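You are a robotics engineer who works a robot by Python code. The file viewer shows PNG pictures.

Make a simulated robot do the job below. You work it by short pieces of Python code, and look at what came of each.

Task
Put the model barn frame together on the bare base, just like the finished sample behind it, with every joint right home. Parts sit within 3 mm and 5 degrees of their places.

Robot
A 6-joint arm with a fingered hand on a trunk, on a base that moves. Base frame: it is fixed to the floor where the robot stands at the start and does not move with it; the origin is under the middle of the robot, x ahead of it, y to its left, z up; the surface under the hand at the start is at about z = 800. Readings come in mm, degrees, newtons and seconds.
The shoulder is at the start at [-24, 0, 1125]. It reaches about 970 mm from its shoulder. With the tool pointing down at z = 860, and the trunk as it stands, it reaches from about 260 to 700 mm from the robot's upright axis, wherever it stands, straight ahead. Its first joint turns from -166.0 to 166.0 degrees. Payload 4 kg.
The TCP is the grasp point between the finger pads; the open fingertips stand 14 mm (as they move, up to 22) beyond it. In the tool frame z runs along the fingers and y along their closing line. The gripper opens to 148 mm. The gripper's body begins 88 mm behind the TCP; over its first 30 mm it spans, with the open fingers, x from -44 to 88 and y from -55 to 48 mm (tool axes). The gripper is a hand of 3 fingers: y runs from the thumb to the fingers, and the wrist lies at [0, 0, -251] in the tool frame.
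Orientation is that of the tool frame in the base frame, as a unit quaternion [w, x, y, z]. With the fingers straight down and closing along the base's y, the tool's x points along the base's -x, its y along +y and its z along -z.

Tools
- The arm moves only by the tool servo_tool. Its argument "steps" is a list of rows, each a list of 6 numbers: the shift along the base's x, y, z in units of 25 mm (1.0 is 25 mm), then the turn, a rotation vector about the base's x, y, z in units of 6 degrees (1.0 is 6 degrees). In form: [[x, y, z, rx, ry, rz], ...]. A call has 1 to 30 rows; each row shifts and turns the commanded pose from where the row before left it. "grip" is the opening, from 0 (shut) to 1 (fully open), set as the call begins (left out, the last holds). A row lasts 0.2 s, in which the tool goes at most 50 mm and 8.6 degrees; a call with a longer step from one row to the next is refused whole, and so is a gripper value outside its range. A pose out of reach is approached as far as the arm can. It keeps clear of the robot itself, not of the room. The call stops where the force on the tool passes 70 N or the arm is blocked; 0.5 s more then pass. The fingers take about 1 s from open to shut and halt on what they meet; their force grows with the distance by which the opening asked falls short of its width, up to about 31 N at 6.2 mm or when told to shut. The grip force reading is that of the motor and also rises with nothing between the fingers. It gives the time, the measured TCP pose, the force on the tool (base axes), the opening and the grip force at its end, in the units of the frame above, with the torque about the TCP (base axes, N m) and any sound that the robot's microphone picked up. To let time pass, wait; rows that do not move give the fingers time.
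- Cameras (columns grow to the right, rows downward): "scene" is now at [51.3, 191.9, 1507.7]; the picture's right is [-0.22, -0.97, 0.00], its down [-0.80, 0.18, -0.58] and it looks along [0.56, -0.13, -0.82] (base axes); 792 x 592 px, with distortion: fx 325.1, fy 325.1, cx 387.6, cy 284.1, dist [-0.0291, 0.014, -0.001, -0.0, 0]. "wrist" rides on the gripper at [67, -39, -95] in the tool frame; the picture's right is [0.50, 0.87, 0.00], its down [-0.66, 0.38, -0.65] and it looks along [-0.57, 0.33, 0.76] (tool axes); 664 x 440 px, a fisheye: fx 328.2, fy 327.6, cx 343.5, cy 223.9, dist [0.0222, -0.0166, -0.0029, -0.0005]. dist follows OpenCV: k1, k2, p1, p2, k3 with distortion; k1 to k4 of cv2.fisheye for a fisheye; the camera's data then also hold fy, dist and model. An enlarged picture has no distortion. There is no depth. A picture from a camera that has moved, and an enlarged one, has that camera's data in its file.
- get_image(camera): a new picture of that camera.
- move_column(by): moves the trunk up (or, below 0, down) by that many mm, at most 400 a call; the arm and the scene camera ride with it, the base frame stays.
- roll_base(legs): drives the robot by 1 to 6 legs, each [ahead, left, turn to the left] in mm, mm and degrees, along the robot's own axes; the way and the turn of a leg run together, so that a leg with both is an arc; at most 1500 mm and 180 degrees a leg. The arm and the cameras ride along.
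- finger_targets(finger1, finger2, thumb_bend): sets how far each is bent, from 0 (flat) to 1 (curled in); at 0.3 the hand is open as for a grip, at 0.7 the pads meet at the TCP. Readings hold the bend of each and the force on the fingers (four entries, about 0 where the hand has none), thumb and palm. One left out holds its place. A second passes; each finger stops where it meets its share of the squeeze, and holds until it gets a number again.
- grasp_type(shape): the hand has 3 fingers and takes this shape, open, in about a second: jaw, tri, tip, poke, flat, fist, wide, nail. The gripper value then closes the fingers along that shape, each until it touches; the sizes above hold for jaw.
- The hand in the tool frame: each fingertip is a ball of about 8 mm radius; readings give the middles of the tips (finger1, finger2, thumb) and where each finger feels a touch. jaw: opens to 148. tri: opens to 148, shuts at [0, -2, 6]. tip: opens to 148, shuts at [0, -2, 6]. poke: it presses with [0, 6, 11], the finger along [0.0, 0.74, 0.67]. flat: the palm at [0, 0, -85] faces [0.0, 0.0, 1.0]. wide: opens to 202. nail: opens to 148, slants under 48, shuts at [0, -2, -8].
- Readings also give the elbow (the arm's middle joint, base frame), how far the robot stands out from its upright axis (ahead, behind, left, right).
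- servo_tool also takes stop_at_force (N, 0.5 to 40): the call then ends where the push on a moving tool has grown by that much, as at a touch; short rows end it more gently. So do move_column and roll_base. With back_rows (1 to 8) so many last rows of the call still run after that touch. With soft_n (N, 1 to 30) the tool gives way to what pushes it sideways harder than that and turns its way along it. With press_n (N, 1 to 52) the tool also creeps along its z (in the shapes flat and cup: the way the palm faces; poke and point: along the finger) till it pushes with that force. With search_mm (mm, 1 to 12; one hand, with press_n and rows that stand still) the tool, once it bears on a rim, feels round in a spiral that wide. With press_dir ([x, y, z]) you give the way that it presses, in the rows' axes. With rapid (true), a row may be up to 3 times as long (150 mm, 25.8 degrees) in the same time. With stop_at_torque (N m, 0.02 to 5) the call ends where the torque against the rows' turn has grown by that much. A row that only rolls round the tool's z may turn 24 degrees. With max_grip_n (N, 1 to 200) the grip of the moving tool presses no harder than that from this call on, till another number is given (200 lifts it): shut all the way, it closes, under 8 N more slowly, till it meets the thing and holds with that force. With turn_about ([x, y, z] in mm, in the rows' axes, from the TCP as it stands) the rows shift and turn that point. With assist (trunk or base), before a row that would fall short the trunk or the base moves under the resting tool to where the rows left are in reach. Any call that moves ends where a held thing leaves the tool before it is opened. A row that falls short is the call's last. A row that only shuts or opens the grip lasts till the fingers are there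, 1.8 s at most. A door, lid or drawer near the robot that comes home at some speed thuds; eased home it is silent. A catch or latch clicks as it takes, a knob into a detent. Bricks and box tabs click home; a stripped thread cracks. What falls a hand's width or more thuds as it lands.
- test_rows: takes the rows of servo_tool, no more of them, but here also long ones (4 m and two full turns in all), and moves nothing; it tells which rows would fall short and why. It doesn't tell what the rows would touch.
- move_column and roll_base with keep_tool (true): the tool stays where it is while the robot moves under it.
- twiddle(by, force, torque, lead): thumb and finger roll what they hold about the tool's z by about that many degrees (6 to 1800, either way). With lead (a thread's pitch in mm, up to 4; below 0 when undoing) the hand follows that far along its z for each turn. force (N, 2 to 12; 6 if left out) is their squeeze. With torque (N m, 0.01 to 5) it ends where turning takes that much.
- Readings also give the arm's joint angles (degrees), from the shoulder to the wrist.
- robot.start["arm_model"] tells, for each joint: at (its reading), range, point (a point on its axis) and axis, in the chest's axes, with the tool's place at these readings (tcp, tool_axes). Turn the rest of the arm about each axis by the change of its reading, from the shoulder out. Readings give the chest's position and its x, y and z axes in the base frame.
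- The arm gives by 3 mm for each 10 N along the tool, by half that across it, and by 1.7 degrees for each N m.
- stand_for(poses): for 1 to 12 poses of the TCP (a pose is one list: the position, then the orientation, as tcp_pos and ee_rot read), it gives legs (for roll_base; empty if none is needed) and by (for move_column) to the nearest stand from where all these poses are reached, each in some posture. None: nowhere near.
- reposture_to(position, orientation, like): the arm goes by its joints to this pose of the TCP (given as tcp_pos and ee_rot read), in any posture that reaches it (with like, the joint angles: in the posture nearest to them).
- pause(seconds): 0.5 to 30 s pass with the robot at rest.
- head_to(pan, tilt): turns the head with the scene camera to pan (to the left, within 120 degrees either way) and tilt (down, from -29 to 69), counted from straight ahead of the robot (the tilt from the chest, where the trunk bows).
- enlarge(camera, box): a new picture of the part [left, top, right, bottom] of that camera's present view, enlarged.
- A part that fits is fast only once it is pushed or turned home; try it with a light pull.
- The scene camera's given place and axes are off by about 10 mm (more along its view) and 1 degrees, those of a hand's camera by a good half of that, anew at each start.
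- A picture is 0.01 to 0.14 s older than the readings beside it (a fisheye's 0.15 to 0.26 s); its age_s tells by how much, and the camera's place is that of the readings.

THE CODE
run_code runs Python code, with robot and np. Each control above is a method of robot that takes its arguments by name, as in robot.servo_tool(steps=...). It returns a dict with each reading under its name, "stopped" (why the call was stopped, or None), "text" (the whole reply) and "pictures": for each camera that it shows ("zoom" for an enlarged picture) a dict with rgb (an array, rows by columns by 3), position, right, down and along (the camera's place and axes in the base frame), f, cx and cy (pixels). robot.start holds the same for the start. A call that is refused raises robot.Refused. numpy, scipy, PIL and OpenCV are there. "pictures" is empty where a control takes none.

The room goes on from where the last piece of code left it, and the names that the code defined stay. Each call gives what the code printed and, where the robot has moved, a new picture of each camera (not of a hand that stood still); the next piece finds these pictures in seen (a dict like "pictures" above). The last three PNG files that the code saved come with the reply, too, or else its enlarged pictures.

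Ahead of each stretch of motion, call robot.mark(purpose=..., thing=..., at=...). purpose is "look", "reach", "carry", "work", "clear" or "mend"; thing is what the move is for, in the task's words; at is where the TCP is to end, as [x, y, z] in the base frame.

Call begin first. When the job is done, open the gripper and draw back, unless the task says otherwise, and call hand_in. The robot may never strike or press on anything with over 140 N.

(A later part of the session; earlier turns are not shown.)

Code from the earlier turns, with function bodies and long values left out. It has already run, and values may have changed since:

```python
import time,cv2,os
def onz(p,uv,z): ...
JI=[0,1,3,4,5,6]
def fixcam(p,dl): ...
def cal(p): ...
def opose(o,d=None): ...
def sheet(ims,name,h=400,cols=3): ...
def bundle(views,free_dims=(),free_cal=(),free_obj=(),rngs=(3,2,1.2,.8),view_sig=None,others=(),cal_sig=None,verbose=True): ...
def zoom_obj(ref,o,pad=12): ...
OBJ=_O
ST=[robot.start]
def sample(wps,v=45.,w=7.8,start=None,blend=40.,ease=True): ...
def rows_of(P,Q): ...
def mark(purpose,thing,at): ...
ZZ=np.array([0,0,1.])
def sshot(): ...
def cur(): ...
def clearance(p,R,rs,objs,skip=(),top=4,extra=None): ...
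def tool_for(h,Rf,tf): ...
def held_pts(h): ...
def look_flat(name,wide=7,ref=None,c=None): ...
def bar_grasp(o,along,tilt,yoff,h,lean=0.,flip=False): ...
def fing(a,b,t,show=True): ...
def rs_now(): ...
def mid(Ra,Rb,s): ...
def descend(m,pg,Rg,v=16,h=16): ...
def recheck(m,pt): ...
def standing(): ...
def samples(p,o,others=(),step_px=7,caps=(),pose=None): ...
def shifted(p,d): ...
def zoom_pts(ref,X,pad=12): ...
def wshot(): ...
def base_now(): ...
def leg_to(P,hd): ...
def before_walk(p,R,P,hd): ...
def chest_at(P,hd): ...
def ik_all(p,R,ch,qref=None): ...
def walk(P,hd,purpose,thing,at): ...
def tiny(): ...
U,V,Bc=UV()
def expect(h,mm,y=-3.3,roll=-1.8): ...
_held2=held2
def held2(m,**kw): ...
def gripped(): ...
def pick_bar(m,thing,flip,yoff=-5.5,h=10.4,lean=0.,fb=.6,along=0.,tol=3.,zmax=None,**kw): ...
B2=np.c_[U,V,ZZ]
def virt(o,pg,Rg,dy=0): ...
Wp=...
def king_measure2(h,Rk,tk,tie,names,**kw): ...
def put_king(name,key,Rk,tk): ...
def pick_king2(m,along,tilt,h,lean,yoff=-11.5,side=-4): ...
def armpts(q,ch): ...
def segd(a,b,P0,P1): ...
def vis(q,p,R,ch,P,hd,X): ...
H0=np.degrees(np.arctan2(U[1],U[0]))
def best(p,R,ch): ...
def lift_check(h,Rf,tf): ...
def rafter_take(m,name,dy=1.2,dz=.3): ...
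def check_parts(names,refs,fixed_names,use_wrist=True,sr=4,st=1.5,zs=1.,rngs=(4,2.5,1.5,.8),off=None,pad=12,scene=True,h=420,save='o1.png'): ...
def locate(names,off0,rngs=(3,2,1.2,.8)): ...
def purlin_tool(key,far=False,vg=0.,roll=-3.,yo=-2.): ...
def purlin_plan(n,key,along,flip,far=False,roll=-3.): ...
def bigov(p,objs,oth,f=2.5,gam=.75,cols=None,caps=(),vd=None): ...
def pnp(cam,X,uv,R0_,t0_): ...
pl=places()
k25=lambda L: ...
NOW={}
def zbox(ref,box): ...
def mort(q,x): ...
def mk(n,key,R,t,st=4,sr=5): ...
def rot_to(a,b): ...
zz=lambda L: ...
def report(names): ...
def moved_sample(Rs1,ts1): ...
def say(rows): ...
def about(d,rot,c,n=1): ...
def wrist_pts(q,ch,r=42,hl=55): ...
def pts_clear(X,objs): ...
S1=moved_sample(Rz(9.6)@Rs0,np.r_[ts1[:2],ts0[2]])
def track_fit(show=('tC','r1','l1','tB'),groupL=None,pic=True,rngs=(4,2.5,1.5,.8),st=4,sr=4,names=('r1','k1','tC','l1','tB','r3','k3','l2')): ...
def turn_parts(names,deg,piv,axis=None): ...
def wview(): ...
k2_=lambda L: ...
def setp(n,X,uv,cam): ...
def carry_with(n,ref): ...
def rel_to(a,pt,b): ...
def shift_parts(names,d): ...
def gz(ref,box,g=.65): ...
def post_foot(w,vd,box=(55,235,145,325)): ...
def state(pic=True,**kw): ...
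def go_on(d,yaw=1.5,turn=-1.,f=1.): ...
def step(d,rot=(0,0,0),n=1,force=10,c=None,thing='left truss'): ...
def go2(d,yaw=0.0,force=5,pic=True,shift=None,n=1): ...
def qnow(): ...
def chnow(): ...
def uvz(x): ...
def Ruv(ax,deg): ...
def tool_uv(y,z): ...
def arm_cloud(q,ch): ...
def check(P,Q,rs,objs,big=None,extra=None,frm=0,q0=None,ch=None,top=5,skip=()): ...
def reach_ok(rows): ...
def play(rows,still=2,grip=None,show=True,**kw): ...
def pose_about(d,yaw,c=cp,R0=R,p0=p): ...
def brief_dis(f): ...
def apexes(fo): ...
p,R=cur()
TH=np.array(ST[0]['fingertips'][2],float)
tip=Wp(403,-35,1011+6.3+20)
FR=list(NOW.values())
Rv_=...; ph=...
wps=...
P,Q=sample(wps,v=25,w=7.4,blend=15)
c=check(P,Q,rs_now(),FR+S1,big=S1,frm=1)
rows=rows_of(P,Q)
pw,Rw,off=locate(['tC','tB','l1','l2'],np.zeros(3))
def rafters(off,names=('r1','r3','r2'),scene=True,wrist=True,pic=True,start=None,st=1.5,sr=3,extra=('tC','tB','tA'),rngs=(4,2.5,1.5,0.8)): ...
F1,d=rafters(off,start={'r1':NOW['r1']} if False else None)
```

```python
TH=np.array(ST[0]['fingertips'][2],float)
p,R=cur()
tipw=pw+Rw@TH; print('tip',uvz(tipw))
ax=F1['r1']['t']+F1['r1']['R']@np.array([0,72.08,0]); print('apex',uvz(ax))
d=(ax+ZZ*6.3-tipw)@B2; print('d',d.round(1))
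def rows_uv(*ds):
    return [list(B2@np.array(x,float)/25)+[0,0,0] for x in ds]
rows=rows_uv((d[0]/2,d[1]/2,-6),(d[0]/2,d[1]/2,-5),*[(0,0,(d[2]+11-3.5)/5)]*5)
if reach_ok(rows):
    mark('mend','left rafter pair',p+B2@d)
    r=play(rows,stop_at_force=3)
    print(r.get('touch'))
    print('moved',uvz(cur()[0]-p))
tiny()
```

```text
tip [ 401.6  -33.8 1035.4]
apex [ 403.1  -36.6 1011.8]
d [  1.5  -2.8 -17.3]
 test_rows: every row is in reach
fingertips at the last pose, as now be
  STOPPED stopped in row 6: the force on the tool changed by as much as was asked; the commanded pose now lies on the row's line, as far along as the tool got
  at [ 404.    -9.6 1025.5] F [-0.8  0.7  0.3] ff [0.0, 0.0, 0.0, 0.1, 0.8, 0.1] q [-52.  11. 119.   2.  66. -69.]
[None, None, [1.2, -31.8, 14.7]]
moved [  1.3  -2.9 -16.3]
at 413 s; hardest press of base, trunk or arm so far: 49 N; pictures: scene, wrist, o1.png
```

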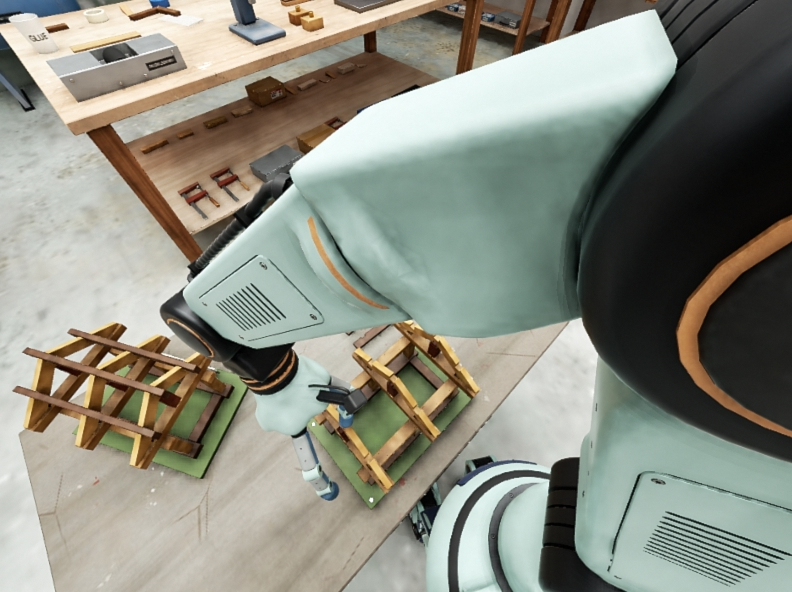

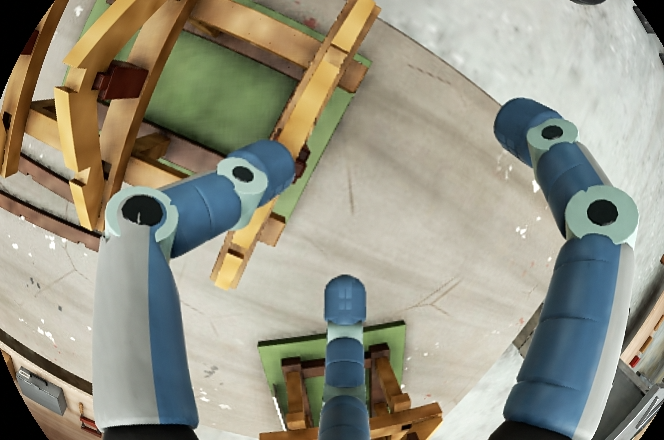

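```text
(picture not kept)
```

```python
p=cur()[0]
rows=rows_uv((0,0,-1.2),(0,1.0,0),(0,1.0,0),(0,1.0,0),(0,1.0,-0.2))
if reach_ok(rows):
    r=play(rows,still=3)
    print(r.get('touch'),'moved',uvz(cur()[0]-p))
_sheet=sheet
def sheet(ims,name,h=400,cols=3):
    w_=max(i.shape[1]/i.shape[0] for i in ims); h=int(min(h,2000/(min(cols,len(ims))*w_)))
    return _sheet(ims,name,h,cols)
F2,d=rafters(off)
```

```text
test_rows: every row is in reach
fingertips at the last pose, as now be
  at [ 404.1   -6.  1025.9] F [ 0.6 -0.3  3.2] ff [0.1, 0.0, 0.1, 0.1, 3.1, 0.0] q [-53.  11. 119.   2.  66. -68.]
[None, None, [2.8, -32.5, 15.2]] moved [0.  3.6 0.4]
rafterL apex [-0.9 -1.1  1.2] far notch [-0.7 -1.1  1.5] near notch [-0.7 -0.5  0.8] far foot [-0.5 -1.   1.7] near foot [-0.5 -0.1  0.6]
rafterM apex [-0.3 -0.7  1.2] far notch [-0.  -0.9  1.6] near notch [-0.  -0.7  0.8] far foot [ 0.2 -0.9  1.8] near foot [ 0.2 -0.7  0.6]
rafterR apex [-0.2 -0.6  0.4] far notch [-0.3 -1.2  0.2] near notch [-0.3 -0.3  0.6] far foot [-0.4 -1.5  0.2] near foot [-0.4 -0.1  0.6]
tieL [-0.6 -0.3  0.7] tieM [ 0.1 -0.7  0.2] tieR [-0.2 -0.3  0.5]
at 415 s; hardest press of base, trunk or arm so far: 49 N; pictures: scene, wrist, o1.png
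```

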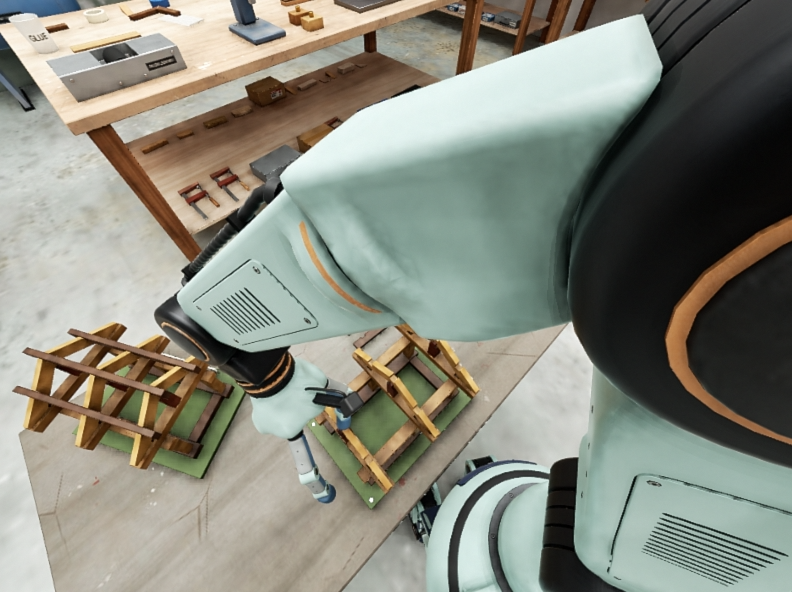

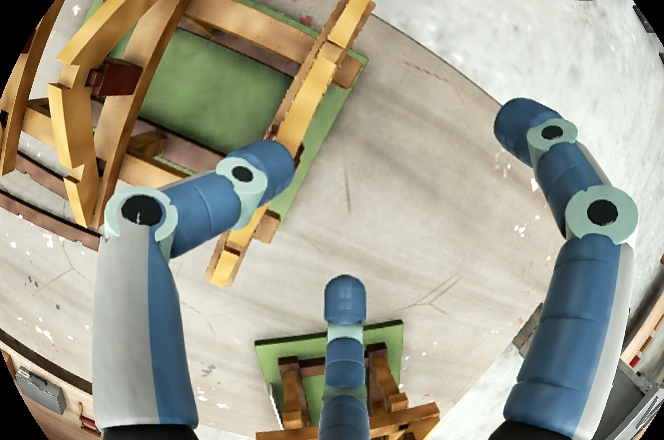

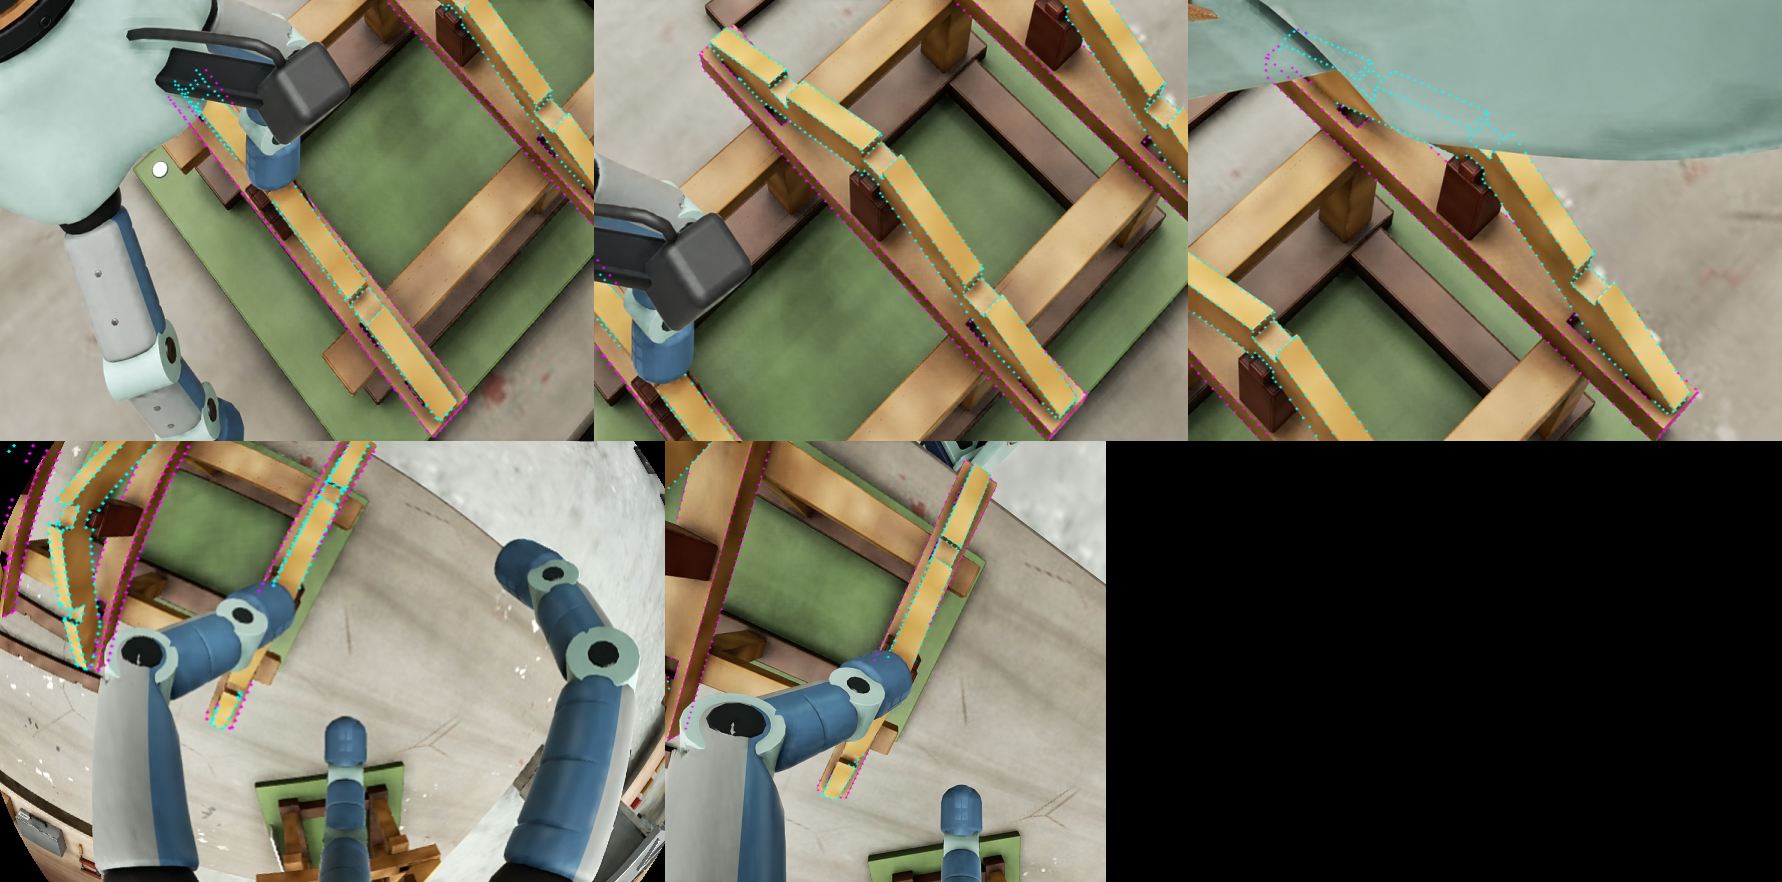

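```python
s=sshot(); c_=cal(s)
for nm_,uv_,z_ in [('bench leg1',(198,262),0),('bench leg2',(457,115),0),('bench top corner',(75,134),900),('bench top corner',(75,134),800),('shelf corner',(200,235),150),('right bench leg',(620,214),0),('table corner far right',(418,179),800.8),('table corner near right',(592,293),800.8),('table corner far left',(19,434),800.8),('leg',(548,66),0)]:
    print(nm_,z_,uvz(onz(c_,uv_,z_)))
print(base_now(), uvz(base_now()[0]))
print(robot.start['text'][:3000])
```

```text
bench leg1 0 [[1964.1   -5.4    0. ]]
bench leg2 0 [[ 1973.3 -2438.9     0. ]]
bench top corner 900 [[1820.1   54.8  900. ]]
bench top corner 800 [[2069.3   66.   800. ]]
shelf corner 150 [[1982.3 -102.8  150. ]]
right bench leg 0 [[  399.9 -2251.5     0. ]]
table corner far right 800.8 [[ 898.5 -730.8  800.8]]
table corner near right 800.8 [[ 254.9 -723.1  800.8]]
table corner far left 800.8 [[895.9 460.8 800.8]]
leg 0 [[ 1952.4 -3937.8    -0. ]]
(array([ 175.8, -116.9,    0. ]), -13.4) [ 134.8 -162.5    0. ]
time_s: 0.0
tcp_pos: [292.9, -181.0, 1133.8]
ee_rot: [0.0, -0.001, 1.0, -0.001]
force: [0.7, -1.1, -0.3]
wrist_torque: [0.04, 0.02, 0.01]
grip_width: 147.8
finger_force: 0.2
shape: jaw
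bend: [0.3, 0.3, 0.3]
finger forces: [0.1, 0.0, 0.1, 0.0, 0.0, 0.1]
fingertips: [[70.6, 40.8, 6.3], [-71.0, 40.9, 6.3], [0.4, -81.8, 5.4]]
joint angles: [32.7, -6.4, 0.0, 115.6, 4.5, 64.5, -124.5]
elbow: [20.9, 2.8, 1498.9]
trunk travel left (down, up): [-275.0, 42.0]
robot x, y, heading: [1.5, -1.4, 0.1]
stands out: [377.0, 278.0, 348.0, 272.0]
chest position: [-53.7, 0.1, 1129.1]
chest axes: [[0.9912, 0.0, -0.1322], [0.0, 1.0, 0.0], [0.1322, 0.0, 0.9912]]
head pan, tilt: [-12.9, 54.7]
at 415 s; hardest press of base, trunk or arm so far: 49 N; pictures: none, as the robot has not moved
```

```python
for f_ in (purlin_tool,purlin_plan,bar_grasp,pick_bar,look_flat,recheck,descend,held2,gripped,held_pts,tool_for,virt): brief_dis(f_)
for k in ('u1','u2','u3'):
    R_,t_=opose(OBJ[k]); print(k,OBJ[k],uvz(t_),(B2.T@R_).round(2))
for k in ('purlinC','purlinN','purlinF'): print(k,uvz(pl[k]['t']),(B2.T@pl[k]['R']).round(2))
```

```text
y_op +> 2 <binary_subsc > mm 'zt' <binary_subsc > <binary_op -> =>th; mm MM 0 =>; max r 'finger forces' <binary_subsc > ()1 0.45 <compare_op bool(>)> <pop_jump_if_ to L1> rel <build_list 0> (0, 0, 1.2) <list_extend 1> 0 False ('still', 'show') ()3 <pop_top > mm 'tt' <binary_subsc > cur ()0 1 <binary_subsc > .T <build_list 0> (0, 0, -1.2) <list_extend 1> <binary_op @> <binary_op +> mm 'tt' =>; print 'raised' ()1 <pop_top > abs mm 'g' <binary_subsc > 1 <binary_subsc > yoff <binary_op -> ()1 tol <compare_op bool(<)> <pop_jump_if_ to L3> abs mm 'g' <binary_subsc > 0 <binary_subsc > ()1 6 <compare_op bool(<)> <pop_jump_if_ to L3> th zmax <copy 1> <pop_jump_if_ to L2> <pop_top > h 1.6 <binary_op +> <compare_op bool(<)> <pop_jump_if_ to L3> fing fb, fb 0.8 ()3 <pop_top > gripped ()0 <pop_jump_if_ to L3> expect mm mm -2.0 ('roll',) ()3 <return_value >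 sheet mm 'im' <binary_subsc > <build_list 1> 'o1.png' 330 ('h',) ()3 <pop_top > print 'NOT GRIPPED' ()1 <pop_top > <return_const None>

look_flat : OBJ name <binary_subsc > =>o, o; 'xyw' <binary_subsc > .copy ()0 =>old, ref; <copy 1> <pop_jump_if_ to L1> <pop_top > wshot ()0 =>w; zoom_obj w, o 18 ()3 =>z; dict o ()1 =>o2, o; 'kind' <binary_subsc > ('post', 'king') <contains_op 1> =>long; coarse long <pop_jump_if_ to L2> w <jump_forward to L3> z o2, wide wide, long <pop_jump_if_ to L4> 1 <jump_forward to L5> 3 (11, 11, 3) ()6 <pop_top > z, o2 <build_list 1> <build_tuple 2> <build_list 1> long <pop_jump_if_ to L6> w, o2 <build_list 1> <build_tuple 2> <build_list 1> <jump_forward to L7> <build_list 0> <binary_op +> =>vs; bundle vs, o2 <build_list 1> (3, 1.5) False ('free_obj', 'rngs', 'verbose') ()4 <pop_top > dict o2 ()1 =>m; opose o2 ()1 <unpack_seque 2> m 'R' =>; m 't' =>; m .pop 'xyw' ()1 <pop_top > list c <copy 1> <pop_jump_if_ to L8> <pop_top > (40, 0, 0) (22, 0, 0) (0, 30, 0) ('post', 'king', 'rafter') <build_const_ 3> .get o 'kind' <binary_subsc > (0, 0, 0) ()2 ()1 m 'c' =>; m 'R' <binary_subsc > .copy ()0 m 't' <binary_subsc > .copy ()0 np .array <build_list 0> (20, 20, 3.0) <list_extend 1> ()1 np .array <build_list 0> (0.15, 0.15, 3) <list_extend 1> ()1 <build_tuple 4> m 'prior' =>; bundle vs <get_iter > <fast_and_cle p> <fast_and_cle _> <swap 3> <build_list 0> <swap 2> <get_iter > <for_iter to L10> <unpack_seque 2> =>p, _; p, m <build_list 1> <build_tuple 2> <list_append 2> <jump_backwar to L9> <end_for > <pop_top > <swap 3> =>_; =>p; m <build_list 1> (2, 1, 0.7) ('free_obj', 'rngs') ()3 =>r; np .degrees np .arctan2 m 'R' <binary_subsc > (1, 0) <binary_subsc > m 'R' <binary_subsc > (0, 0) <binary_subsc > ()2 ()1 m 'yaw' =>; m 't' <binary_subsc > 2 <binary_subsc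 > DIM HALF o 'kind' <binary_subsc > <binary_subsc > <binary_subsc > 2 <binary_op /> <binary_op -> m 'zt' =>; print name 'shift' np .r_ m 't' <binary_subsc > None 2 <binary_slice > m 'yaw' <binary_subsc > old 2 <binary_subsc > <binary_op -> 180 <binary_op +> 360 <binary_op %> 180 <binary_op -> old 2 <binary_subsc > <binary_op +> <build_tuple 2> <binary_subsc > old <binary_op -> .round 1 ()1 'table' round m 'zt' <binary_subsc > 1 ()2 ()5 <pop_top > overlay long <pop_jump_if_ to L11> w <jump_forward to L12> z m <build_list 1> w 'caps' <binary_subsc > ('caps',) ()3 m 'im' =>; w, m 'w' =>; camtool w ()1 <unpack_seque 2> =>p, R; R .T m 'R' <binary_subsc > <binary_op @> m 'Rt' =>; m 't' <binary_subsc > p <binary_op -> R <binary_op @> m 'tt' =>; m <return_value > <swap 2> <pop_top > <swap 3> =>_; =>p; <reraise 0>

recheck : dict OBJ m 'name' <binary_subsc > <binary_subsc > ()1 =>o; wshot ()0 =>w; dict m ()1 =>mm, m; 'R' <binary_subsc > .copy ()0 m 't' <binary_subsc > .copy ()0 np .array <build_list 0> (4, 4, 3.0) <list_extend 1> ()1 np .array <build_list 0> (0.3, 0.3, 2) <list_extend 1> ()1 <build_tuple 4> mm 'prior' =>; zoom_obj w, mm 14 ()3 =>z; z, mm <build_list 1> <build_tuple 2> <build_list 1> m 'kind' <binary_subsc > ('post', 'king') <contains_op 1> <pop_jump_if_ to L1> w, mm <build_list 1> <build_tuple 2> <build_list 1> <jump_forward to L2> <build_list 0> <binary_op +> =>vs; bundle vs, mm <build_list 1> (4, 2.5, 1.2, 0.7) ('free_obj', 'rngs') ()3 <pop_top > camtool w ()1 <unpack_seque 2> =>p, R; R .T mm 'R' <binary_subsc > <binary_op @> mm 'Rt' =>; mm 't' <binary_subsc > p <binary_op -> R <binary_op @> mm 'tt' =>; overlay vs -1 <binary_subsc > 0 <binary_subsc > mm <build_list 1> w 'caps' <binary_subsc > ('caps',) ()3 mm 'im' =>; mm 't' <binary_subsc > 2 <binary_subsc > DIM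 HALF m 'kind' <binary_subsc > <binary_subsc > <binary_subsc > 2 <binary_op /> <binary_op -> mm 'zt' =>; mm 'tt' <binary_subsc > mm 'Rt' <binary_subsc > np .array pt float ()2 <binary_op @> <binary_op +> =>g; print 'grasp point in tool' g .round 1 ()1 'tip height' round p, R <build_list 0> (0, 0, 6) <list_extend 1> <binary_op @> <binary_op +> 2 <binary_subsc > mm 'zt' <binary_subsc > <binary_op -> 1 ()2 'axis' mm 'Rt' <binary_subsc > None None <build_slice 2> 0 <build_tuple 2> <binary_subsc > .round 3 ()1 ()6 <pop_top > g, mm 'g' =>; mm <return_value >

descend : cur ()0 <unpack_seque 2> =>p0, R0; go pg 0 0 min h, p0 2 <binary_subsc > pg 2 <binary_subsc > <binary_op -> 0.6 <binary_op *> ()2 <build_list 3> <binary_op +> Rg <build_tuple 2> pg, Rg <build_tuple 2> <build_list 2> v 8 False ('v', 'blend', 'show') ()4 =>r; print 'F' r 'force' <binary_subsc > 'ff' r 'finger forces' <binary_subsc > r 'stopped' <binary_subsc > ()5 <pop_top > r <return_value >

held2 : m MM 0 =>; _held2 m <build_tuple 1> <build_map 0> kw <dict_merge 1> ()1 <return_value >

gripped : ST 0 <binary_subsc > 'finger forces' <binary_subsc > =>f; ST 0 <binary_subsc > .get 'touch' ()1 <copy 1> <pop_jump_if_ to L1> <pop_top > None <build_list 1> 3 <binary_op *> =>T; f 0 <binary_subsc > 2 <compare_op >> <copy 1> <pop_jump_if_ to L2> <pop_top > f 1 <binary_subsc > 2 <compare_op >> <copy 1> <pop_jump_if_ to L2> <pop_top > f 4 <binary_subsc > 5 <compare_op >> <copy 1> <pop_jump_if_ to L2> <pop_top > T 2 <binary_subsc > None <is_op 1> <copy 1> <pop_jump_if_ to L2> <pop_top > T 2 <binary_subsc > 2 <binary_subsc > 12.5 <compare_op <> =>ok; ok <pop_jump_if_ to L3> print 'GRIP NOT GOOD' f, T ()3 <pop_top > ok <return_value >

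held_pts : model h 'kind' <binary_subsc > DIM ()2 0 <binary_subsc > =>E; np .concatenate (0, 0.2, 0.4, 0.6, 0.8) <get_iter > <fast_and_cle s> <swap 2> <build_list 0> <swap 2> <get_iter > <for_iter to L2> =>s, E; None None <build_slice 2> 0 <build_tuple 2> <binary_subsc > E None None <build_slice 2> 1 <build_tuple 2> <binary_subsc > E None None <build_slice 2> 0 <build_tuple 2> <binary_subsc > <binary_op -> s <binary_op *> <binary_op +> <list_append 2> <jump_backwar to L1> <end_for > <pop_top > <swap 2> =>s; ()1 =>X; np .unique X .round 1 ()1 0 ('axis',) ()2 =>X, X; h 'Rt' <binary_subsc > .T <binary_op @> h 'tt' <binary_subsc > <binary_op +> <return_value > <swap 2> <pop_top > <swap 2> =>s; <reraise 0>

tool_for : Rf, h 'Rt' <binary_subsc > .T <binary_op @> =>R, tf; R, h 'tt' <binary_subsc > <binary_op @> <binary_op -> R <build_tuple 2> <return_value >

virt : opose o ()1 <unpack_seque 2> =>R, t; dict o 'name' <binary_subsc > o 'kind' <binary_subsc > Rg .T R <binary_op @> t, pg <binary_op -> Rg <binary_op @> 0 dy 0 <build_list 3> <binary_op +> ('name', 'kind', 'Rt', 'tt') ()4 <return_value >

u1 {'name': 'u1', 'kind': 'purlin', 'xyw': array([ 626.48, -132.02,  104.93])} [ 562.  -306.6  805.6] [[ 0.03 -1.    0.  ]
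 [ 1.    0.03  0.  ]
 [ 0.    0.    1.  ]]
u2 {'name': 'u2', 'kind': 'purlin', 'xyw': array([ 686.72, -121.08,  111.51])} [ 622.9 -313.4  805.6] [[-0.08 -1.    0.  ]
 [ 1.   -0.08  0.  ]
 [ 0.    0.    1.  ]]
u3 {'name': 'u3', 'kind': 'purlin', 'xyw': array([772.57, 409.69, -74.94])} [857.7 170.2 805.6] [[-0.03  1.    0.  ]
 [-1.   -0.03  0.  ]
 [ 0.    0.    1.  ]]
purlinC [ 403.  -137.1 1008.3] [[-0.  0.  1.]
 [ 1.  0. -0.]
 [ 0.  1.  0.]]
purlinN [ 348.  -137.1  973.3] [[-0.  0.  1.]
 [ 1.  0. -0.]
 [ 0.  1.  0.]]
purlinF [ 458.  -137.1  973.3] [[-0.  0.  1.]
 [ 1.  0. -0.]
 [ 0.  1.  0.]]
at 415 s; hardest press of base, trunk or arm so far: 49 N; pictures: none, as the robot has not moved
```

```python
for f_ in (purlin_tool,purlin_plan,bar_grasp,pick_bar,_held2,expect,fing): brief_dis(f_)
```

```text
purlin_tool : pl key <binary_subsc > =>q, far; <pop_jump_if_ to L1> q 'R' <binary_subsc > <jump_forward to L2> q 'R' <binary_subsc > rv <build_list 0> (0, 180, 0) <list_extend 1> ()1 <binary_op @> =>Rq; rv roll 0 0 <build_list 3> ()1 np .diag <build_list 0> (1.0, -1, -1) <list_extend 1> ()1 <binary_op @> =>Rt; np .array 0 yo 14.5 DIM 'ut' <binary_subsc > 2 <binary_op /> <binary_op -> 0.3 <binary_op +> <build_list 3> ()1 Rt, vg Rq None None <build_slice 2> 0 <build_tuple 2> <binary_subsc > V <binary_op @> <binary_op *> 0 0 <build_list 3> <binary_op @> <binary_op -> =>tt; dict 'u' 'purlin' Rt, tt ('name', 'kind', 'Rt', 'tt') ()4 =>hv; tool_for hv, Rq q 't' <binary_subsc > ()3 <return_value >

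purlin_plan : bar_grasp OBJ n <binary_subsc > along 0 -4 8.6 flip ('flip',) ()6 <unpack_seque 2> =>pg, Rg; virt OBJ n <binary_subsc > pg, Rg 2 ()4 =>hv; np .array <build_list 0> (0, -2, 10.0) <list_extend 1> ()1 =>c; rv roll 0 0 <build_list 3> ()1 hv 'Rt' <binary_subsc > <binary_op @> hv 'Rt' =>; c rv roll 0 0 <build_list 3> ()1 hv 'tt' <binary_subsc > c <binary_op -> <binary_op @> <binary_op +> hv 'tt' =>; pl key <binary_subsc > =>q, far; <pop_jump_if_ to L1> q 'R' <binary_subsc > <jump_forward to L2> q 'R' <binary_subsc > rv <build_list 0> (0, 180, 0) <list_extend 1> ()1 <binary_op @> =>Rq, pg; Rg <build_tuple 2> tool_for hv, Rq q 't' <binary_subsc > ()3 hv, Rq <build_tuple 4> <return_value >

bar_grasp : opose o ()1 <unpack_seque 2> =>R, t; R None None <build_slice 2> 0 <build_tuple 2> <binary_subsc > <build_list 0> (1, 1, 0) <list_extend 1> <binary_op *> =>d, d; np .linalg .norm d ()1 <binary_op /=> =>d, t; d, along <binary_op *> <binary_op +> =>C, o; .get 'zt' DIM 'zt' <binary_subsc > ()2 h <binary_op +> C 2 =>; flip <pop_jump_if_ to L1> d <unary_negati > =>d; np .radians tilt ()1 =>a; frame d np .cos a ()1 <binary_op *> ZZ np .sin a ()1 <binary_op *> <binary_op -> ZZ <unary_negati > np .cos a ()1 <binary_op *> d np .sin a ()1 <binary_op *> <binary_op -> ()2 =>Rt, Rt; rv lean 0 0 <build_list 3> ()1 <binary_op @> =>Rt; C, Rt np .array 0 yoff 6.0 <build_list 3> ()1 <binary_op @> <binary_op -> Rt <build_tuple 2> <return_value >

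pick_bar : bar_grasp m, along 0 yoff, h lean, flip ('lean', 'flip') ()7 <unpack_seque 2> =>pg, Rg; mark 'reach' thing, pg ()3 <pop_top > cur ()0 <unpack_seque 2> =>p0, R0; go pg 0 0 min 18 p0 2 <binary_subsc > pg 2 <binary_subsc > <binary_op -> 0.6 <binary_op *> ()2 <build_list 3> <binary_op +> Rg <build_tuple 2> pg, Rg <build_tuple 2> <build_list 2> <build_tuple 1> 16 8 False ('v', 'blend', 'show') <build_const_ 3> kw <dict_merge 1> ()1 =>r; print 'F' r 'force' <binary_subsc > 'ff' r 'finger forces' <binary_subsc > r 'stopped' <binary_subsc > ()5 <pop_top > recheck m, along 0 0 <build_tuple 3> ()2 =>mm; cur ()0 0 <binary_subsc > cur ()0 1 <binary_subsc > <build_list 0> (0, 0, 6) <list_extend 1> <binary_op @> <binary_op +> 2 <binary_subsc > mm 'zt' <binary_subsc > <binary_op -> =>th; mm MM 0 =>; max r 'finger forces' <binary_subsc > ()1 0.45 <compare_op bool(>)> <pop_jump_if_ to L1> rel <build_list 0> (0, 0, 1.2) <list_extend 1> 0 False ('still', 'show') ()3 <pop_top > mm 'tt' <binary_subsc > cur ()0 1 <binary_subsc > .T <build_list 0> (0, 0, -1.2) <list_extend 1> <binary_op @> <binary_op +> mm 'tt' =>; print 'raised' ()1 <pop_top > abs mm 'g' <binary_subsc > 1 <binary_subsc > yoff <binary_op -> ()1 tol <compare_op bool(<)> <pop_jump_if_ to L3> abs mm 'g' <binary_subsc > 0 <binary_subsc > ()1 6 <compare_op bool(<)> <pop_jump_if_ to L3> th zmax <copy 1> <pop_jump_if_ to L2> <pop_top > h 1.6 <binary_op +> <compare_op bool(<)> <pop_jump_if_ to L3> fing fb, fb 0.8 ()3 <pop_top > gripped ()0 <pop_jump_if_ to L3> expect mm mm -2.0 ('roll',) ()3 <return_value > sheet mm 'im' <binary_subsc > <build_list 1> 'o1.png' 330 ('h',) ()3 <pop_top > print 'NOT GRIPPED' ()1 <pop_top > <return_const None>

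held2 : wshot ()0 =>w; camtool w ()1 <unpack_seque 2> =>p, R; dict m ()1 =>o; np .array ST 0 <binary_subsc > 'fingertips' <binary_subsc > float ()2 =>T, m; 'tt' <binary_subsc > .copy ()0 =>tt, m; 'Rt' <binary_subsc > =>Rt; 'g' m <contains_op 0> <pop_jump_if_ to L1> m 'kind' <binary_subsc > 'rafter' <compare_op bool(!=)> <pop_jump_if_ to L1> T (0, 1) <binary_subsc > T (1, 1) <binary_subsc > <binary_op +> 2 <binary_op /> T (2, 1) <binary_subsc > <binary_op +> 2 <binary_op /> =>yc, tt; 1 <copy 2> <copy 2> <binary_subsc > yc, m 'g' <binary_subsc > 1 <binary_subsc > <binary_op -> <binary_op +=> <swap 3> <swap 2> =>; R, Rt <binary_op @> o 'R' =>; p, R tt <binary_op @> <binary_op +> o 't' =>; held m 'name' <binary_subsc > o, w st, sr <build_tuple 1> 3 <binary_op *> (3, 2, 1.2, 0.7) ('rngs',) ()6 =>h; print 'in hand' h 'tt' <binary_subsc > .round 1 ()1 'turned' round ang h 'Rt' <binary_subsc > m 'Rt' <binary_subsc > ()2 1 ()2 ()4 <pop_top > overlay h 'pic' <binary_subsc > h <build_list 1> w 'caps' <binary_subsc > ('caps',) ()3 h 'im' =>; h .pop 'off' None ()2 <pop_top > h <return_value >

expect : dict h ()1 =>o; rv roll 0 0 <build_list 3> ()1 mm 'Rt' <binary_subsc > <binary_op @> o 'Rt' =>; mm 'tt' <binary_subsc > .copy ()0 o 'tt' =>; o 'tt' <binary_subsc > 1 <copy 2> <copy 2> <binary_subsc > y, mm 'g' <binary_subsc > 1 <binary_subsc > <binary_op -> <binary_op +=> <swap 3> <swap 2> =>; o 'tt' <binary_subsc > 2 <copy 2> <copy 2> <binary_subsc > 0.4 <binary_op +=> <swap 3> <swap 2> =>; o <return_value >

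fing : 'finger1' a <build_tuple 2> 'finger2' b <build_tuple 2> 'thumb_bend' t <build_tuple 2> <build_tuple 3> <get_iter > <fast_and_cle k> <fast_and_cle v> <swap 3> <build_map 0> <swap 2> <get_iter > <for_iter to L3> <unpack_seque 2> =>k, v; v <pop_jump_if_ to L2> <jump_backwar to L1> k, v <map_add 2> <jump_backwar to L1> <end_for > <pop_top > =>kw; =>k; =>v; keep robot .finger_targets () <build_map 0> kw <dict_merge 1> ()1 False ()2 =>r; show <pop_jump_if_ to L4> print 'F' r 'force' <binary_subsc > ' ' ('end',) ()3 <pop_top > hs ()0 <pop_top > r <return_value > <swap 2> <pop_top > <swap 3> =>v; =>k; <reraise 0>
at 415 s; hardest press of base, trunk or arm so far: 49 N; pictures: none, as the robot has not moved
```

```python
brief_dis(chest_at); brief_dis(ik_all); brief_dis(walk); brief_dis(leg_to); brief_dis(before_walk)
H0v=H0
def stand(u,v,hu): return chest_at(Wp(u,v,0)[:2] if False else Wp(u,v,0),hu+H0)
try: print(stand(100,170,-30))
except Exception as e: print('err',e)
```

```text
chest_at : base_now ()0 <unpack_seque 2> =>b, a; chest_of ST 0 <binary_subsc > ()1 <unpack_seque 2> =>c, Rc; Rz hd, a <binary_op -> ()1 =>Rr; np .r_ P None 2 <binary_slice > 0 <build_tuple 2> <binary_subsc > Rr, c b <binary_op -> <binary_op @> <binary_op +> Rr, Rc <binary_op @> <build_tuple 2> <return_value >

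ik_all : ch <unpack_seque 2> =>c, Rc; p, R None None <build_slice 2> 2 <build_tuple 2> <binary_subsc > 251 <binary_op *> <binary_op -> c <binary_op -> Rc <binary_op @> =>w; np .degrees np .arctan2 w 1 <binary_subsc > w 0 <binary_subsc > 30 <binary_op -> ()2 ()1 <unary_negati > =>az; <build_list 0> =>out; ((0, 60), (80, 80), (-80, 80), (150, -60), (-150, -60), (80, -80), (-80, -80)) <get_iter > <for_iter to L8> <unpack_seque 2> =>j5, j6; (-120, 0, 120) <get_iter > <for_iter to L7> =>j7; ik p, R az 45 0 90 j5, j6 j7 <build_list 7> ch ()4 <unpack_seque 2> =>q; =>e; q 180 <binary_op +> 360 <binary_op %> 180 <binary_op -> =>q; e 1 <compare_op bool(<)> <pop_jump_if_ to L3> <jump_backwar to L2> q 3 <binary_subsc > 0 <compare_op bool(>)> <pop_jump_if_ to L4> <jump_backwar to L2> abs q 0 <binary_subsc > az <binary_op -> ()1 40 <compare_op bool(<)> <pop_jump_if_ to L5> <jump_backwar to L2> any q <build_tuple 1> <code object <genexpr> at 0x7f1d3f736bf0, file "<string>", line 7> <make_functio > <set_function closure> out <get_iter > ()0 ()1 <pop_jump_if_ to L6> <jump_backwar to L2> out .append q ()1 <pop_top > <jump_backwar to L2> <end_for > <pop_top > <jump_backwar to L1> <end_for > <pop_top > qref <pop_jump_if_ to L9> out .sort qref <build_tuple 1> <code object <lambda> at 0x7f1d3f2dc150, file "<string>", line 8> <make_functio > <set_function closure> ('key',) ()1 <pop_top > out <get_iter > <fast_and_cle q> <swap 2> <build_list 0> <swap 2> <get_iter > <for_iter to L11> =>q, q; float np .minimum q RG None None <build_slice 2> 0 <build_tuple 2> <binary_subsc > <binary_op -> RG None None <build_slice 2> 1 <build_tuple 2> <binary_subsc > q <binary_op -> ()2 JI <binary_subsc > .min ()0 ()1 <build_tuple 2> <list_append 2> <jump_backwar to L10> <end_for > <pop_top > <swap 2> =>q; <return_value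 > <swap 2> <pop_top > <swap 2> =>q; <reraise 0>

walk : mark purpose, thing at ()3 <pop_top > keep robot .roll_base leg_to P, hd ()2 <build_list 1> ('legs',) ()1 False ()2 =>r; base_now ()0 <unpack_seque 2> =>b, a; print 'stand (u,v)' b np .c_ U V <build_tuple 2> <binary_subsc > <binary_op @> .round 0 ()1 'heading' a 'stopped' r 'stopped' <binary_subsc > 't' r 'time_s' <binary_subsc > ()8 <pop_top > r <return_value >

leg_to : base_now ()0 <unpack_seque 2> =>b, a; hd, a <binary_op -> =>th; Rz a <unary_negati > th 2 <binary_op /> <binary_op -> ()1 np .r_ P None 2 <binary_slice > 0 <build_tuple 2> <binary_subsc > b <binary_op -> <binary_op @> =>D, D; np .sinc np .radians th 2 <binary_op /> ()1 np .pi <binary_op /> ()1 <binary_op /=> =>D; float D 0 <binary_subsc > ()1 float D 1 <binary_subsc > ()1 float th ()1 <build_list 3> <return_value >

before_walk : base_now ()0 <unpack_seque 2> =>b, a; Rz a, hd <binary_op -> ()1 =>Rr, b; Rr, p np .r_ P None 2 <binary_slice > 0 <build_tuple 2> <binary_subsc > <binary_op -> <binary_op @> <binary_op +> Rr, R <binary_op @> <build_tuple 2> <return_value >

(array([  -5.05,  208.47, 1129.4 ]), array([[ 0.96,  0.23,  0.13],
       [-0.23,  0.97, -0.03],
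       [-0.13,  0.  ,  0.99]]))
at 415 s; hardest press of base, trunk or arm so far: 49 N; pictures: none, as the robot has not moved
```

```python
def qs_(p,R,ch): return [(q[JI].round(0).astype(int).tolist(),int(m)) for q,m in ik_all(p,R,ch)]
def plan_pur(n,key,far,yoff=-4,along=0):
    for flip in (False,True):
        pg,Rg=bar_grasp(OBJ[n],along,0,yoff,8.6,flip=flip)
        if Rg[:,1]@opose(OBJ[n])[0][:,1]<0: break     # fingers on the notch side
    pp,Rp=purlin_tool(key,far,along)
    return (pg,Rg),(pp,Rp)
(pg,Rg),(pp,Rp)=plan_pur('u2','purlinN',False)
print('near: tool at place',uvz(pp),(B2.T@Rp).round(2).tolist())
print('pick here',qs_(pg,Rg,chnow()))
for S_ in [(100,170,-30),(110,150,-30),(110,200,-40),(130,170,-50),(100,120,-20)]:
    ch_=stand(*S_); print(S_,'pick',qs_(pg,Rg,ch_),'place',qs_(pp,Rp,ch_))
print()
(pg,Rg),(pp,Rp)=plan_pur('u1','purlinC',True); pf,Rf=purlin_tool('purlinF',True,0)
print('far: tool at place',uvz(pp),(B2.T@Rp).round(2).tolist())
for S_ in [(1030,-137,180),(1030,-137,150),(1030,60,200),(1030,150,210),(1030,150,180),(1030,-350,160),(1030,-450,140),(1030,-450,170),(1030,-550,150)]:
    ch_=stand(*S_); print(S_,'\n  pick',qs_(pg,Rg,ch_),'\n  ridge',qs_(pp,Rp,ch_),'\n  far',qs_(pf,Rf,ch_))
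```

```text
near: tool at place [ 338.1 -137.1  970.8] [[-0.0, 0.05, 1.0], [-1.0, -0.0, -0.0], [0.0, -1.0, 0.05]]
pick here [([-12, 43, 95, -3, 34, -21], 51), ([-12, 43, 95, 177, -34, 159], -13)]
(100, 170, -30) pick [] place [([56, 52, 132, -87, -100, 173], 0), ([56, 52, 132, 93, 100, -7], 15)]
(110, 150, -30) pick [([12, 77, 21, 2, 74, -47], 19), ([12, 86, 3, 2, 84, -47], 0), ([12, 77, 21, -178, -74, 133], -14), ([12, 86, 3, -178, -84, 133], -14)] place [([57, 52, 135, -89, -100, 169], 2), ([57, 52, 135, 91, 100, -11], 11)]
(110, 200, -40) pick [] place [([49, 51, 126, -89, -99, 178], -5), ([48, 51, 126, 91, 99, -2], 16)]
(130, 170, -50) pick [([-5, 75, 25, -1, 72, -49], 22), ([-5, 75, 25, 179, -73, 131], -15)] place [([43, 50, 131, -93, -98, 173], -1), ([43, 50, 131, 87, 98, -7], 16)]
(100, 120, -20) pick [([19, 71, 35, 3, 67, -45], 33), ([19, 71, 35, -177, -67, 135], -13)] place [([64, 54, 140, -87, -101, 163], 6), ([64, 54, 140, 93, 101, -17], 6)]

far: tool at place [ 412.9 -137.1 1005.8] [[-0.0, -0.05, -1.0], [1.0, -0.0, -0.0], [0.0, -1.0, 0.05]]
(1030, -137, 180) 
  pick [([-19, 42, 101, -5, 31, -156], 16), ([-19, 42, 101, 175, -31, 24], -11)] 
  ridge [([1, 43, 123, -1, -87, -180], -7), ([1, 43, 123, 179, 87, 0], -15)] 
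  far [([1, 48, 130, -1, -98, -180], -7), ([1, 48, 130, 179, 98, 0], -15)]
(1030, -137, 150) 
  pick [([-47, 43, 103, -11, 30, -151], 20), ([-47, 43, 103, 169, -30, 29], -4)] 
  ridge [([-27, 44, 124, -4, -87, 177], -4), ([-27, 44, 124, 176, 87, -3], -12)] 
  far [([-26, 49, 131, -5, -99, 176], -4), ([-26, 49, 130, 175, 99, -4], -11)]
(1030, 60, 200) 
  pick [([-17, 52, 75, -3, 45, -139], 32), ([-17, 52, 75, 177, -45, 41], -12)] 
  ridge [([-7, 46, 113, -153, 81, -7], 11), ([-7, 46, 113, 27, -81, 173], -1)] 
  far [([-10, 49, 120, -150, 91, -3], 14), ([-10, 49, 120, 30, -91, 177], -5)]
(1030, 150, 210) 
  pick [([-14, 62, 54, -2, 57, -134], 38), ([-14, 62, 54, 178, -57, 46], -13)] 
  ridge [([-7, 49, 103, -142, 77, -13], 21), ([-7, 49, 103, 38, -77, 167], 5)] 
  far [([-11, 51, 110, -139, 85, -9], 24), ([-11, 51, 110, 41, -85, 171], 0)]
(1030, 150, 180) 
  pick [([-43, 62, 57, -6, 55, -132], 39), ([-43, 62, 57, 174, -55, 48], -9)] 
  ridge [([-35, 49, 105, -145, 79, -15], 18), ([-35, 49, 105, 35, -79, 165], 6)] 
  far [([-39, 52, 111, -142, 88, -10], 21), ([-39, 52, 111, 38, -88, 170], 2)]
(1030, -350, 160) 
  pick [([-13, 39, 106, -4, 27, 178], -6), ([-13, 39, 106, 176, -27, -2], -12)] 
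  ridge [([10, 46, 112, -30, -81, -172], 0), ([10, 46, 112, 150, 81, 8], 14)] 
  far [([13, 49, 118, -33, -90, -176], -3), ([13, 49, 118, 147, 90, 4], 17)]
(1030, -450, 140) 
  pick [([-21, 41, 103, -6, 30, 168], 4), ([-21, 41, 103, 174, -30, -12], -10)] 
  ridge [([1, 50, 99, -42, -76, -164], 7), ([1, 50, 99, 138, 76, 16], 26)] 
  far [([5, 52, 106, -45, -83, -169], 2), ([5, 52, 106, 135, 83, 11], 29)]
(1030, -450, 170) 
  pick [([7, 41, 102, 2, 30, 163], 9), ([7, 41, 102, -178, -30, -17], -14)] 
  ridge [([29, 51, 100, -39, -77, -163], 9), ([29, 51, 100, 141, 77, 17], 23)] 
  far [([33, 53, 106, -42, -85, -167], 4), ([32, 53, 106, 138, 85, 13], 26)]
(1030, -550, 150) 
  pick [([-2, 44, 93, 0, 35, 154], 18), ([-2, 44, 93, 180, -35, -26], -15)] 
  ridge [([18, 56, 82, -51, -72, -153], 19), ([18, 56, 82, 130, 72, 27], 34)] 
  far [([22, 58, 89, -52, -79, -158], 14), ([22, 58, 89, 128, 79, 22], 36)]
at 415 s; hardest press of base, trunk or arm so far: 49 N; pictures: none, as the robot has not moved
```

```python
for k in ('r1','r3','r2','tC','tB','tA'):
    pass
(pg,Rg),(pp,Rp)=plan_pur('u1','purlinN',False,yoff=-14)
print(uvz(pg),(B2.T@Rg).round(2).tolist())
W=[OBJ[k] for k in standing()]+[OBJ['base'],OBJ['u1'],OBJ['u2']]
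print(clearance(pg,Rg,39,W,top=6))
p,R=cur()
p1=p+B2@np.array([0,0.4,14.])
hov=pg+np.array([0,0,42.])+B2@np.array([3,0,0.])
wps=[(p1+np.array([0,0,22.]),R),(Wp(500,-130,1068),mid(R,Rg,0.45)),(Wp(590,-280,1000),mid(R,Rg,0.92)),(hov+B2@np.array([8,0,50.]),Rg),(hov,Rg)]
P,Q=sample(wps,v=42,w=7.4,blend=40,start=(p1,R))
c=check(P,Q,39,W+S1,big=S1+W[:-2],frm=0)
rows0=rows_uv((0,0.3,5),(0,0.1,9))
rows=rows_of(P,Q); ok=reach_ok(rows0+rows)
tiny()
```

```text
[ 576.  -307.   815.4] [[0.03, 1.0, 0.0], [1.0, -0.03, 0.0], [0.0, 0.0, -1.0]]
[('table', (0.3, 'f1tip')), ('u2', (2.6, 'f1d')), ('u1', (7.0, 'thtip')), ('tA', (9.8, 'cam')), ('r2', (19.0, 'cam')), ('base', (24.6, 'thd'))]
n 19 ikerr 0.00 q end [-11.  34. 107.  -3.  32. -15.] min [-53.   7. 103.  -3.  32. -68.] max [-11.  34. 118.   2.  71. -15.] maxstep 5.8
 hand [('r2', (16.5, 'cam', 18)), ('tA', (16.5, 'cam', 18)), ('r1', (17.1, 'thtip', 0)), ('u2', (34.0, 'f1tip', 18)), ('u1', (34.6, 'thtip', 18))]
 arm [('r2', (134.2, 18)), ('r1', (226.9, 0))]
 test_rows: every row is in reach
fingertips at the last pose, as now be
at 415 s; hardest press of base, trunk or arm so far: 49 N; pictures: scene, wrist, o1.png
```

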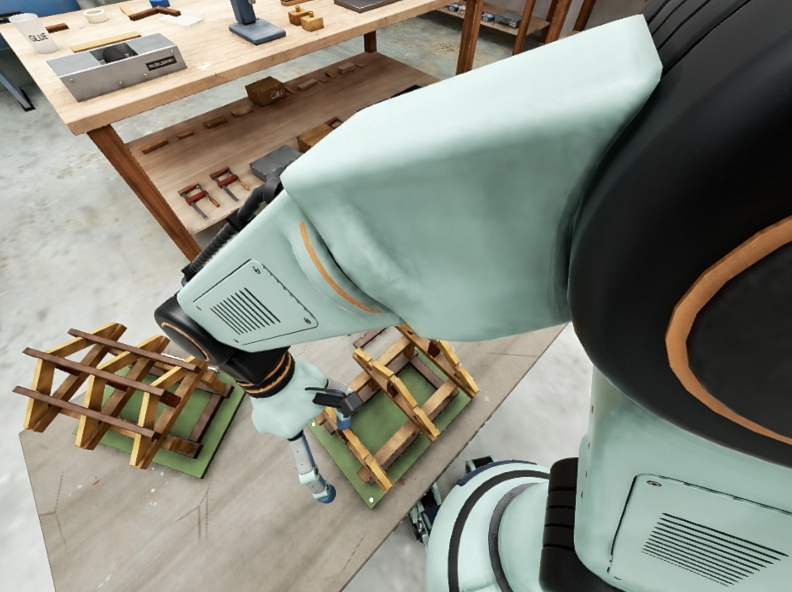

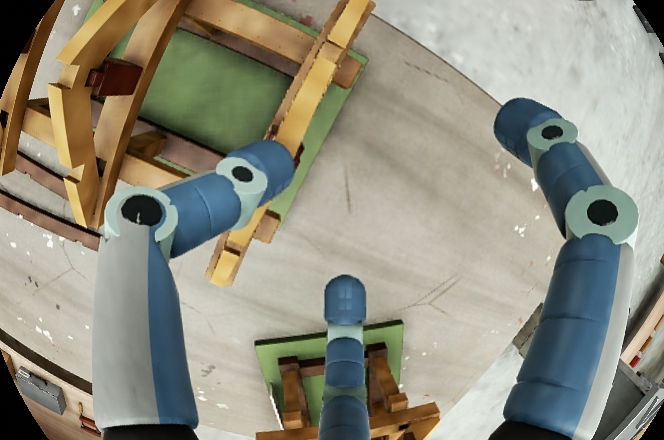

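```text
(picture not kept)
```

```python
mark('clear','left rafter pair',p1)
r=play(rows0,still=0,show=False)
if not r['stopped']:
    mark('reach','purlin',pg)
    r=play(rows,still=2,grip=0.39,max_grip_n=13)
print(ST[0]['fingertips'])
m=look_flat('u1')
sheet([m['im']],'o1.png',500,1)
```

```text
at [ 578.  -304.1  856.8] F [ 0.3 -0.   0. ] ff [0.0, 0.0, 0.0, 0.1, 0.1, 0.0] q [-12.  34. 107.  -3.  31. -14.]
[[31.3, 18.5, 5.8], [-33.0, 18.1, 6.6], [-0.4, -37.3, 6.1]]
fit: [('w343', 'u1', 154, 0.12), ('w343', 'u1', 121, 0.21)]
u1 shift [-0.6  1.1 -0.1] table 800.4
at 420 s; hardest press of base, trunk or arm so far: 49 N; pictures: scene, wrist, o1.png
```

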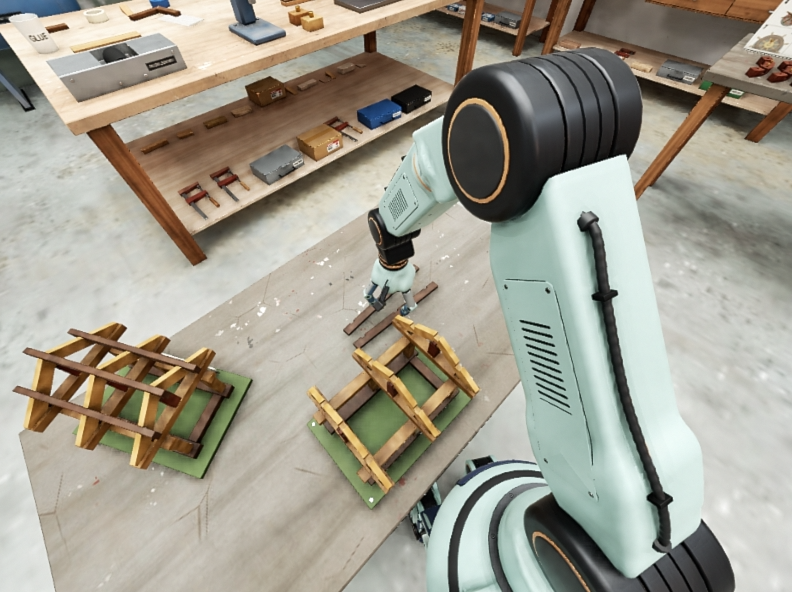

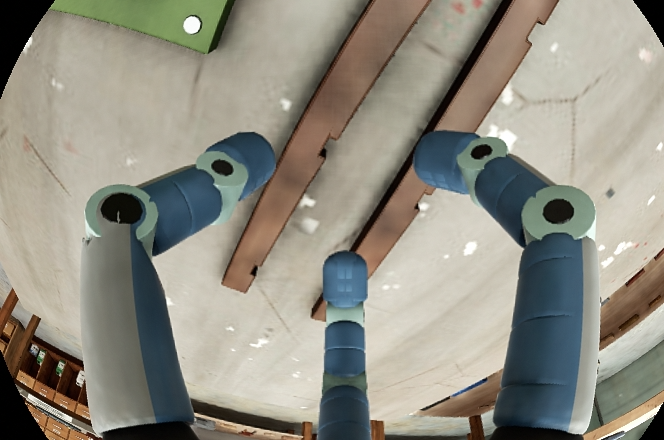

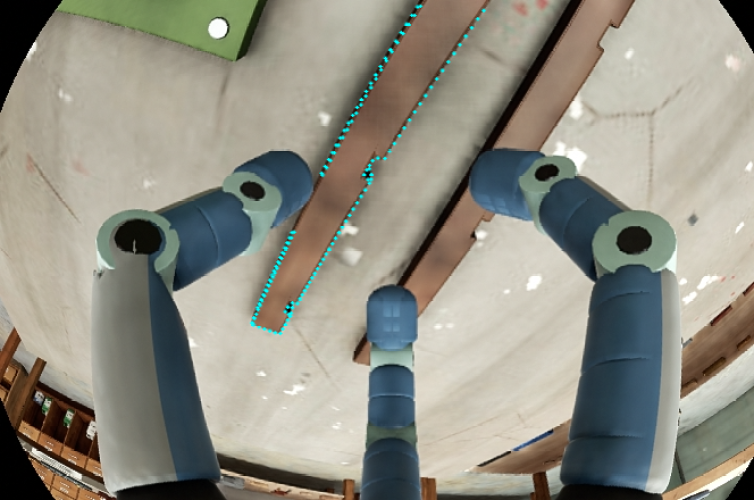

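```python
F3,d=rafters(np.zeros(3),wrist=False,sr=2)
fo=check_parts(['l1','l2','k1','k3','k2'],None,[],use_wrist=False,sr=2,st=1.5,zs=1.0,rngs=(3,2,1.2,0.8),save=None)
```

```text
rafterL apex [-0.7 -1.6  0.8] far notch [-0.5 -1.4  1.1] near notch [-0.5 -0.9  0.5] far foot [-0.3 -1.1  1.2] near foot [-0.3 -0.3  0.3]
rafterM apex [-0.2 -0.8  1. ] far notch [-0.  -0.9  1.3] near notch [-0.  -0.8  0.6] far foot [ 0.2 -0.9  1.5] near foot [ 0.2 -0.7  0.4]
rafterR apex [-0.3 -0.4  0.9] far notch [-0.2 -0.7  1.2] near notch [-0.2 -0.2  0.7] far foot [-0.1 -0.9  1.3] near foot [-0.1 -0.1  0.6]
tieL [ 0.  -0.4 -0. ] tieM [-0.2 -0.7  0.4] tieR [-0.2 -0.2  0.6] 
plateF off [-0.6  0.7  0.7] turn [0.3 2.6 0.1]
plateN off [0.6 0.8 0.4] turn [-1.5 -4.4  0. ]
kingL off [-0.4  0.4  0.2] turn [-1.2  0.4  1.2]
kingM off [-0.2 -0.6 -0. ] turn [ 0.4  0.2 -1.1]
kingR off [-0.  -0.3  0.7] turn [0.1 0.2 0.2]
at 420 s; hardest press of base, trunk or arm so far: 49 N; pictures: o1.png
```

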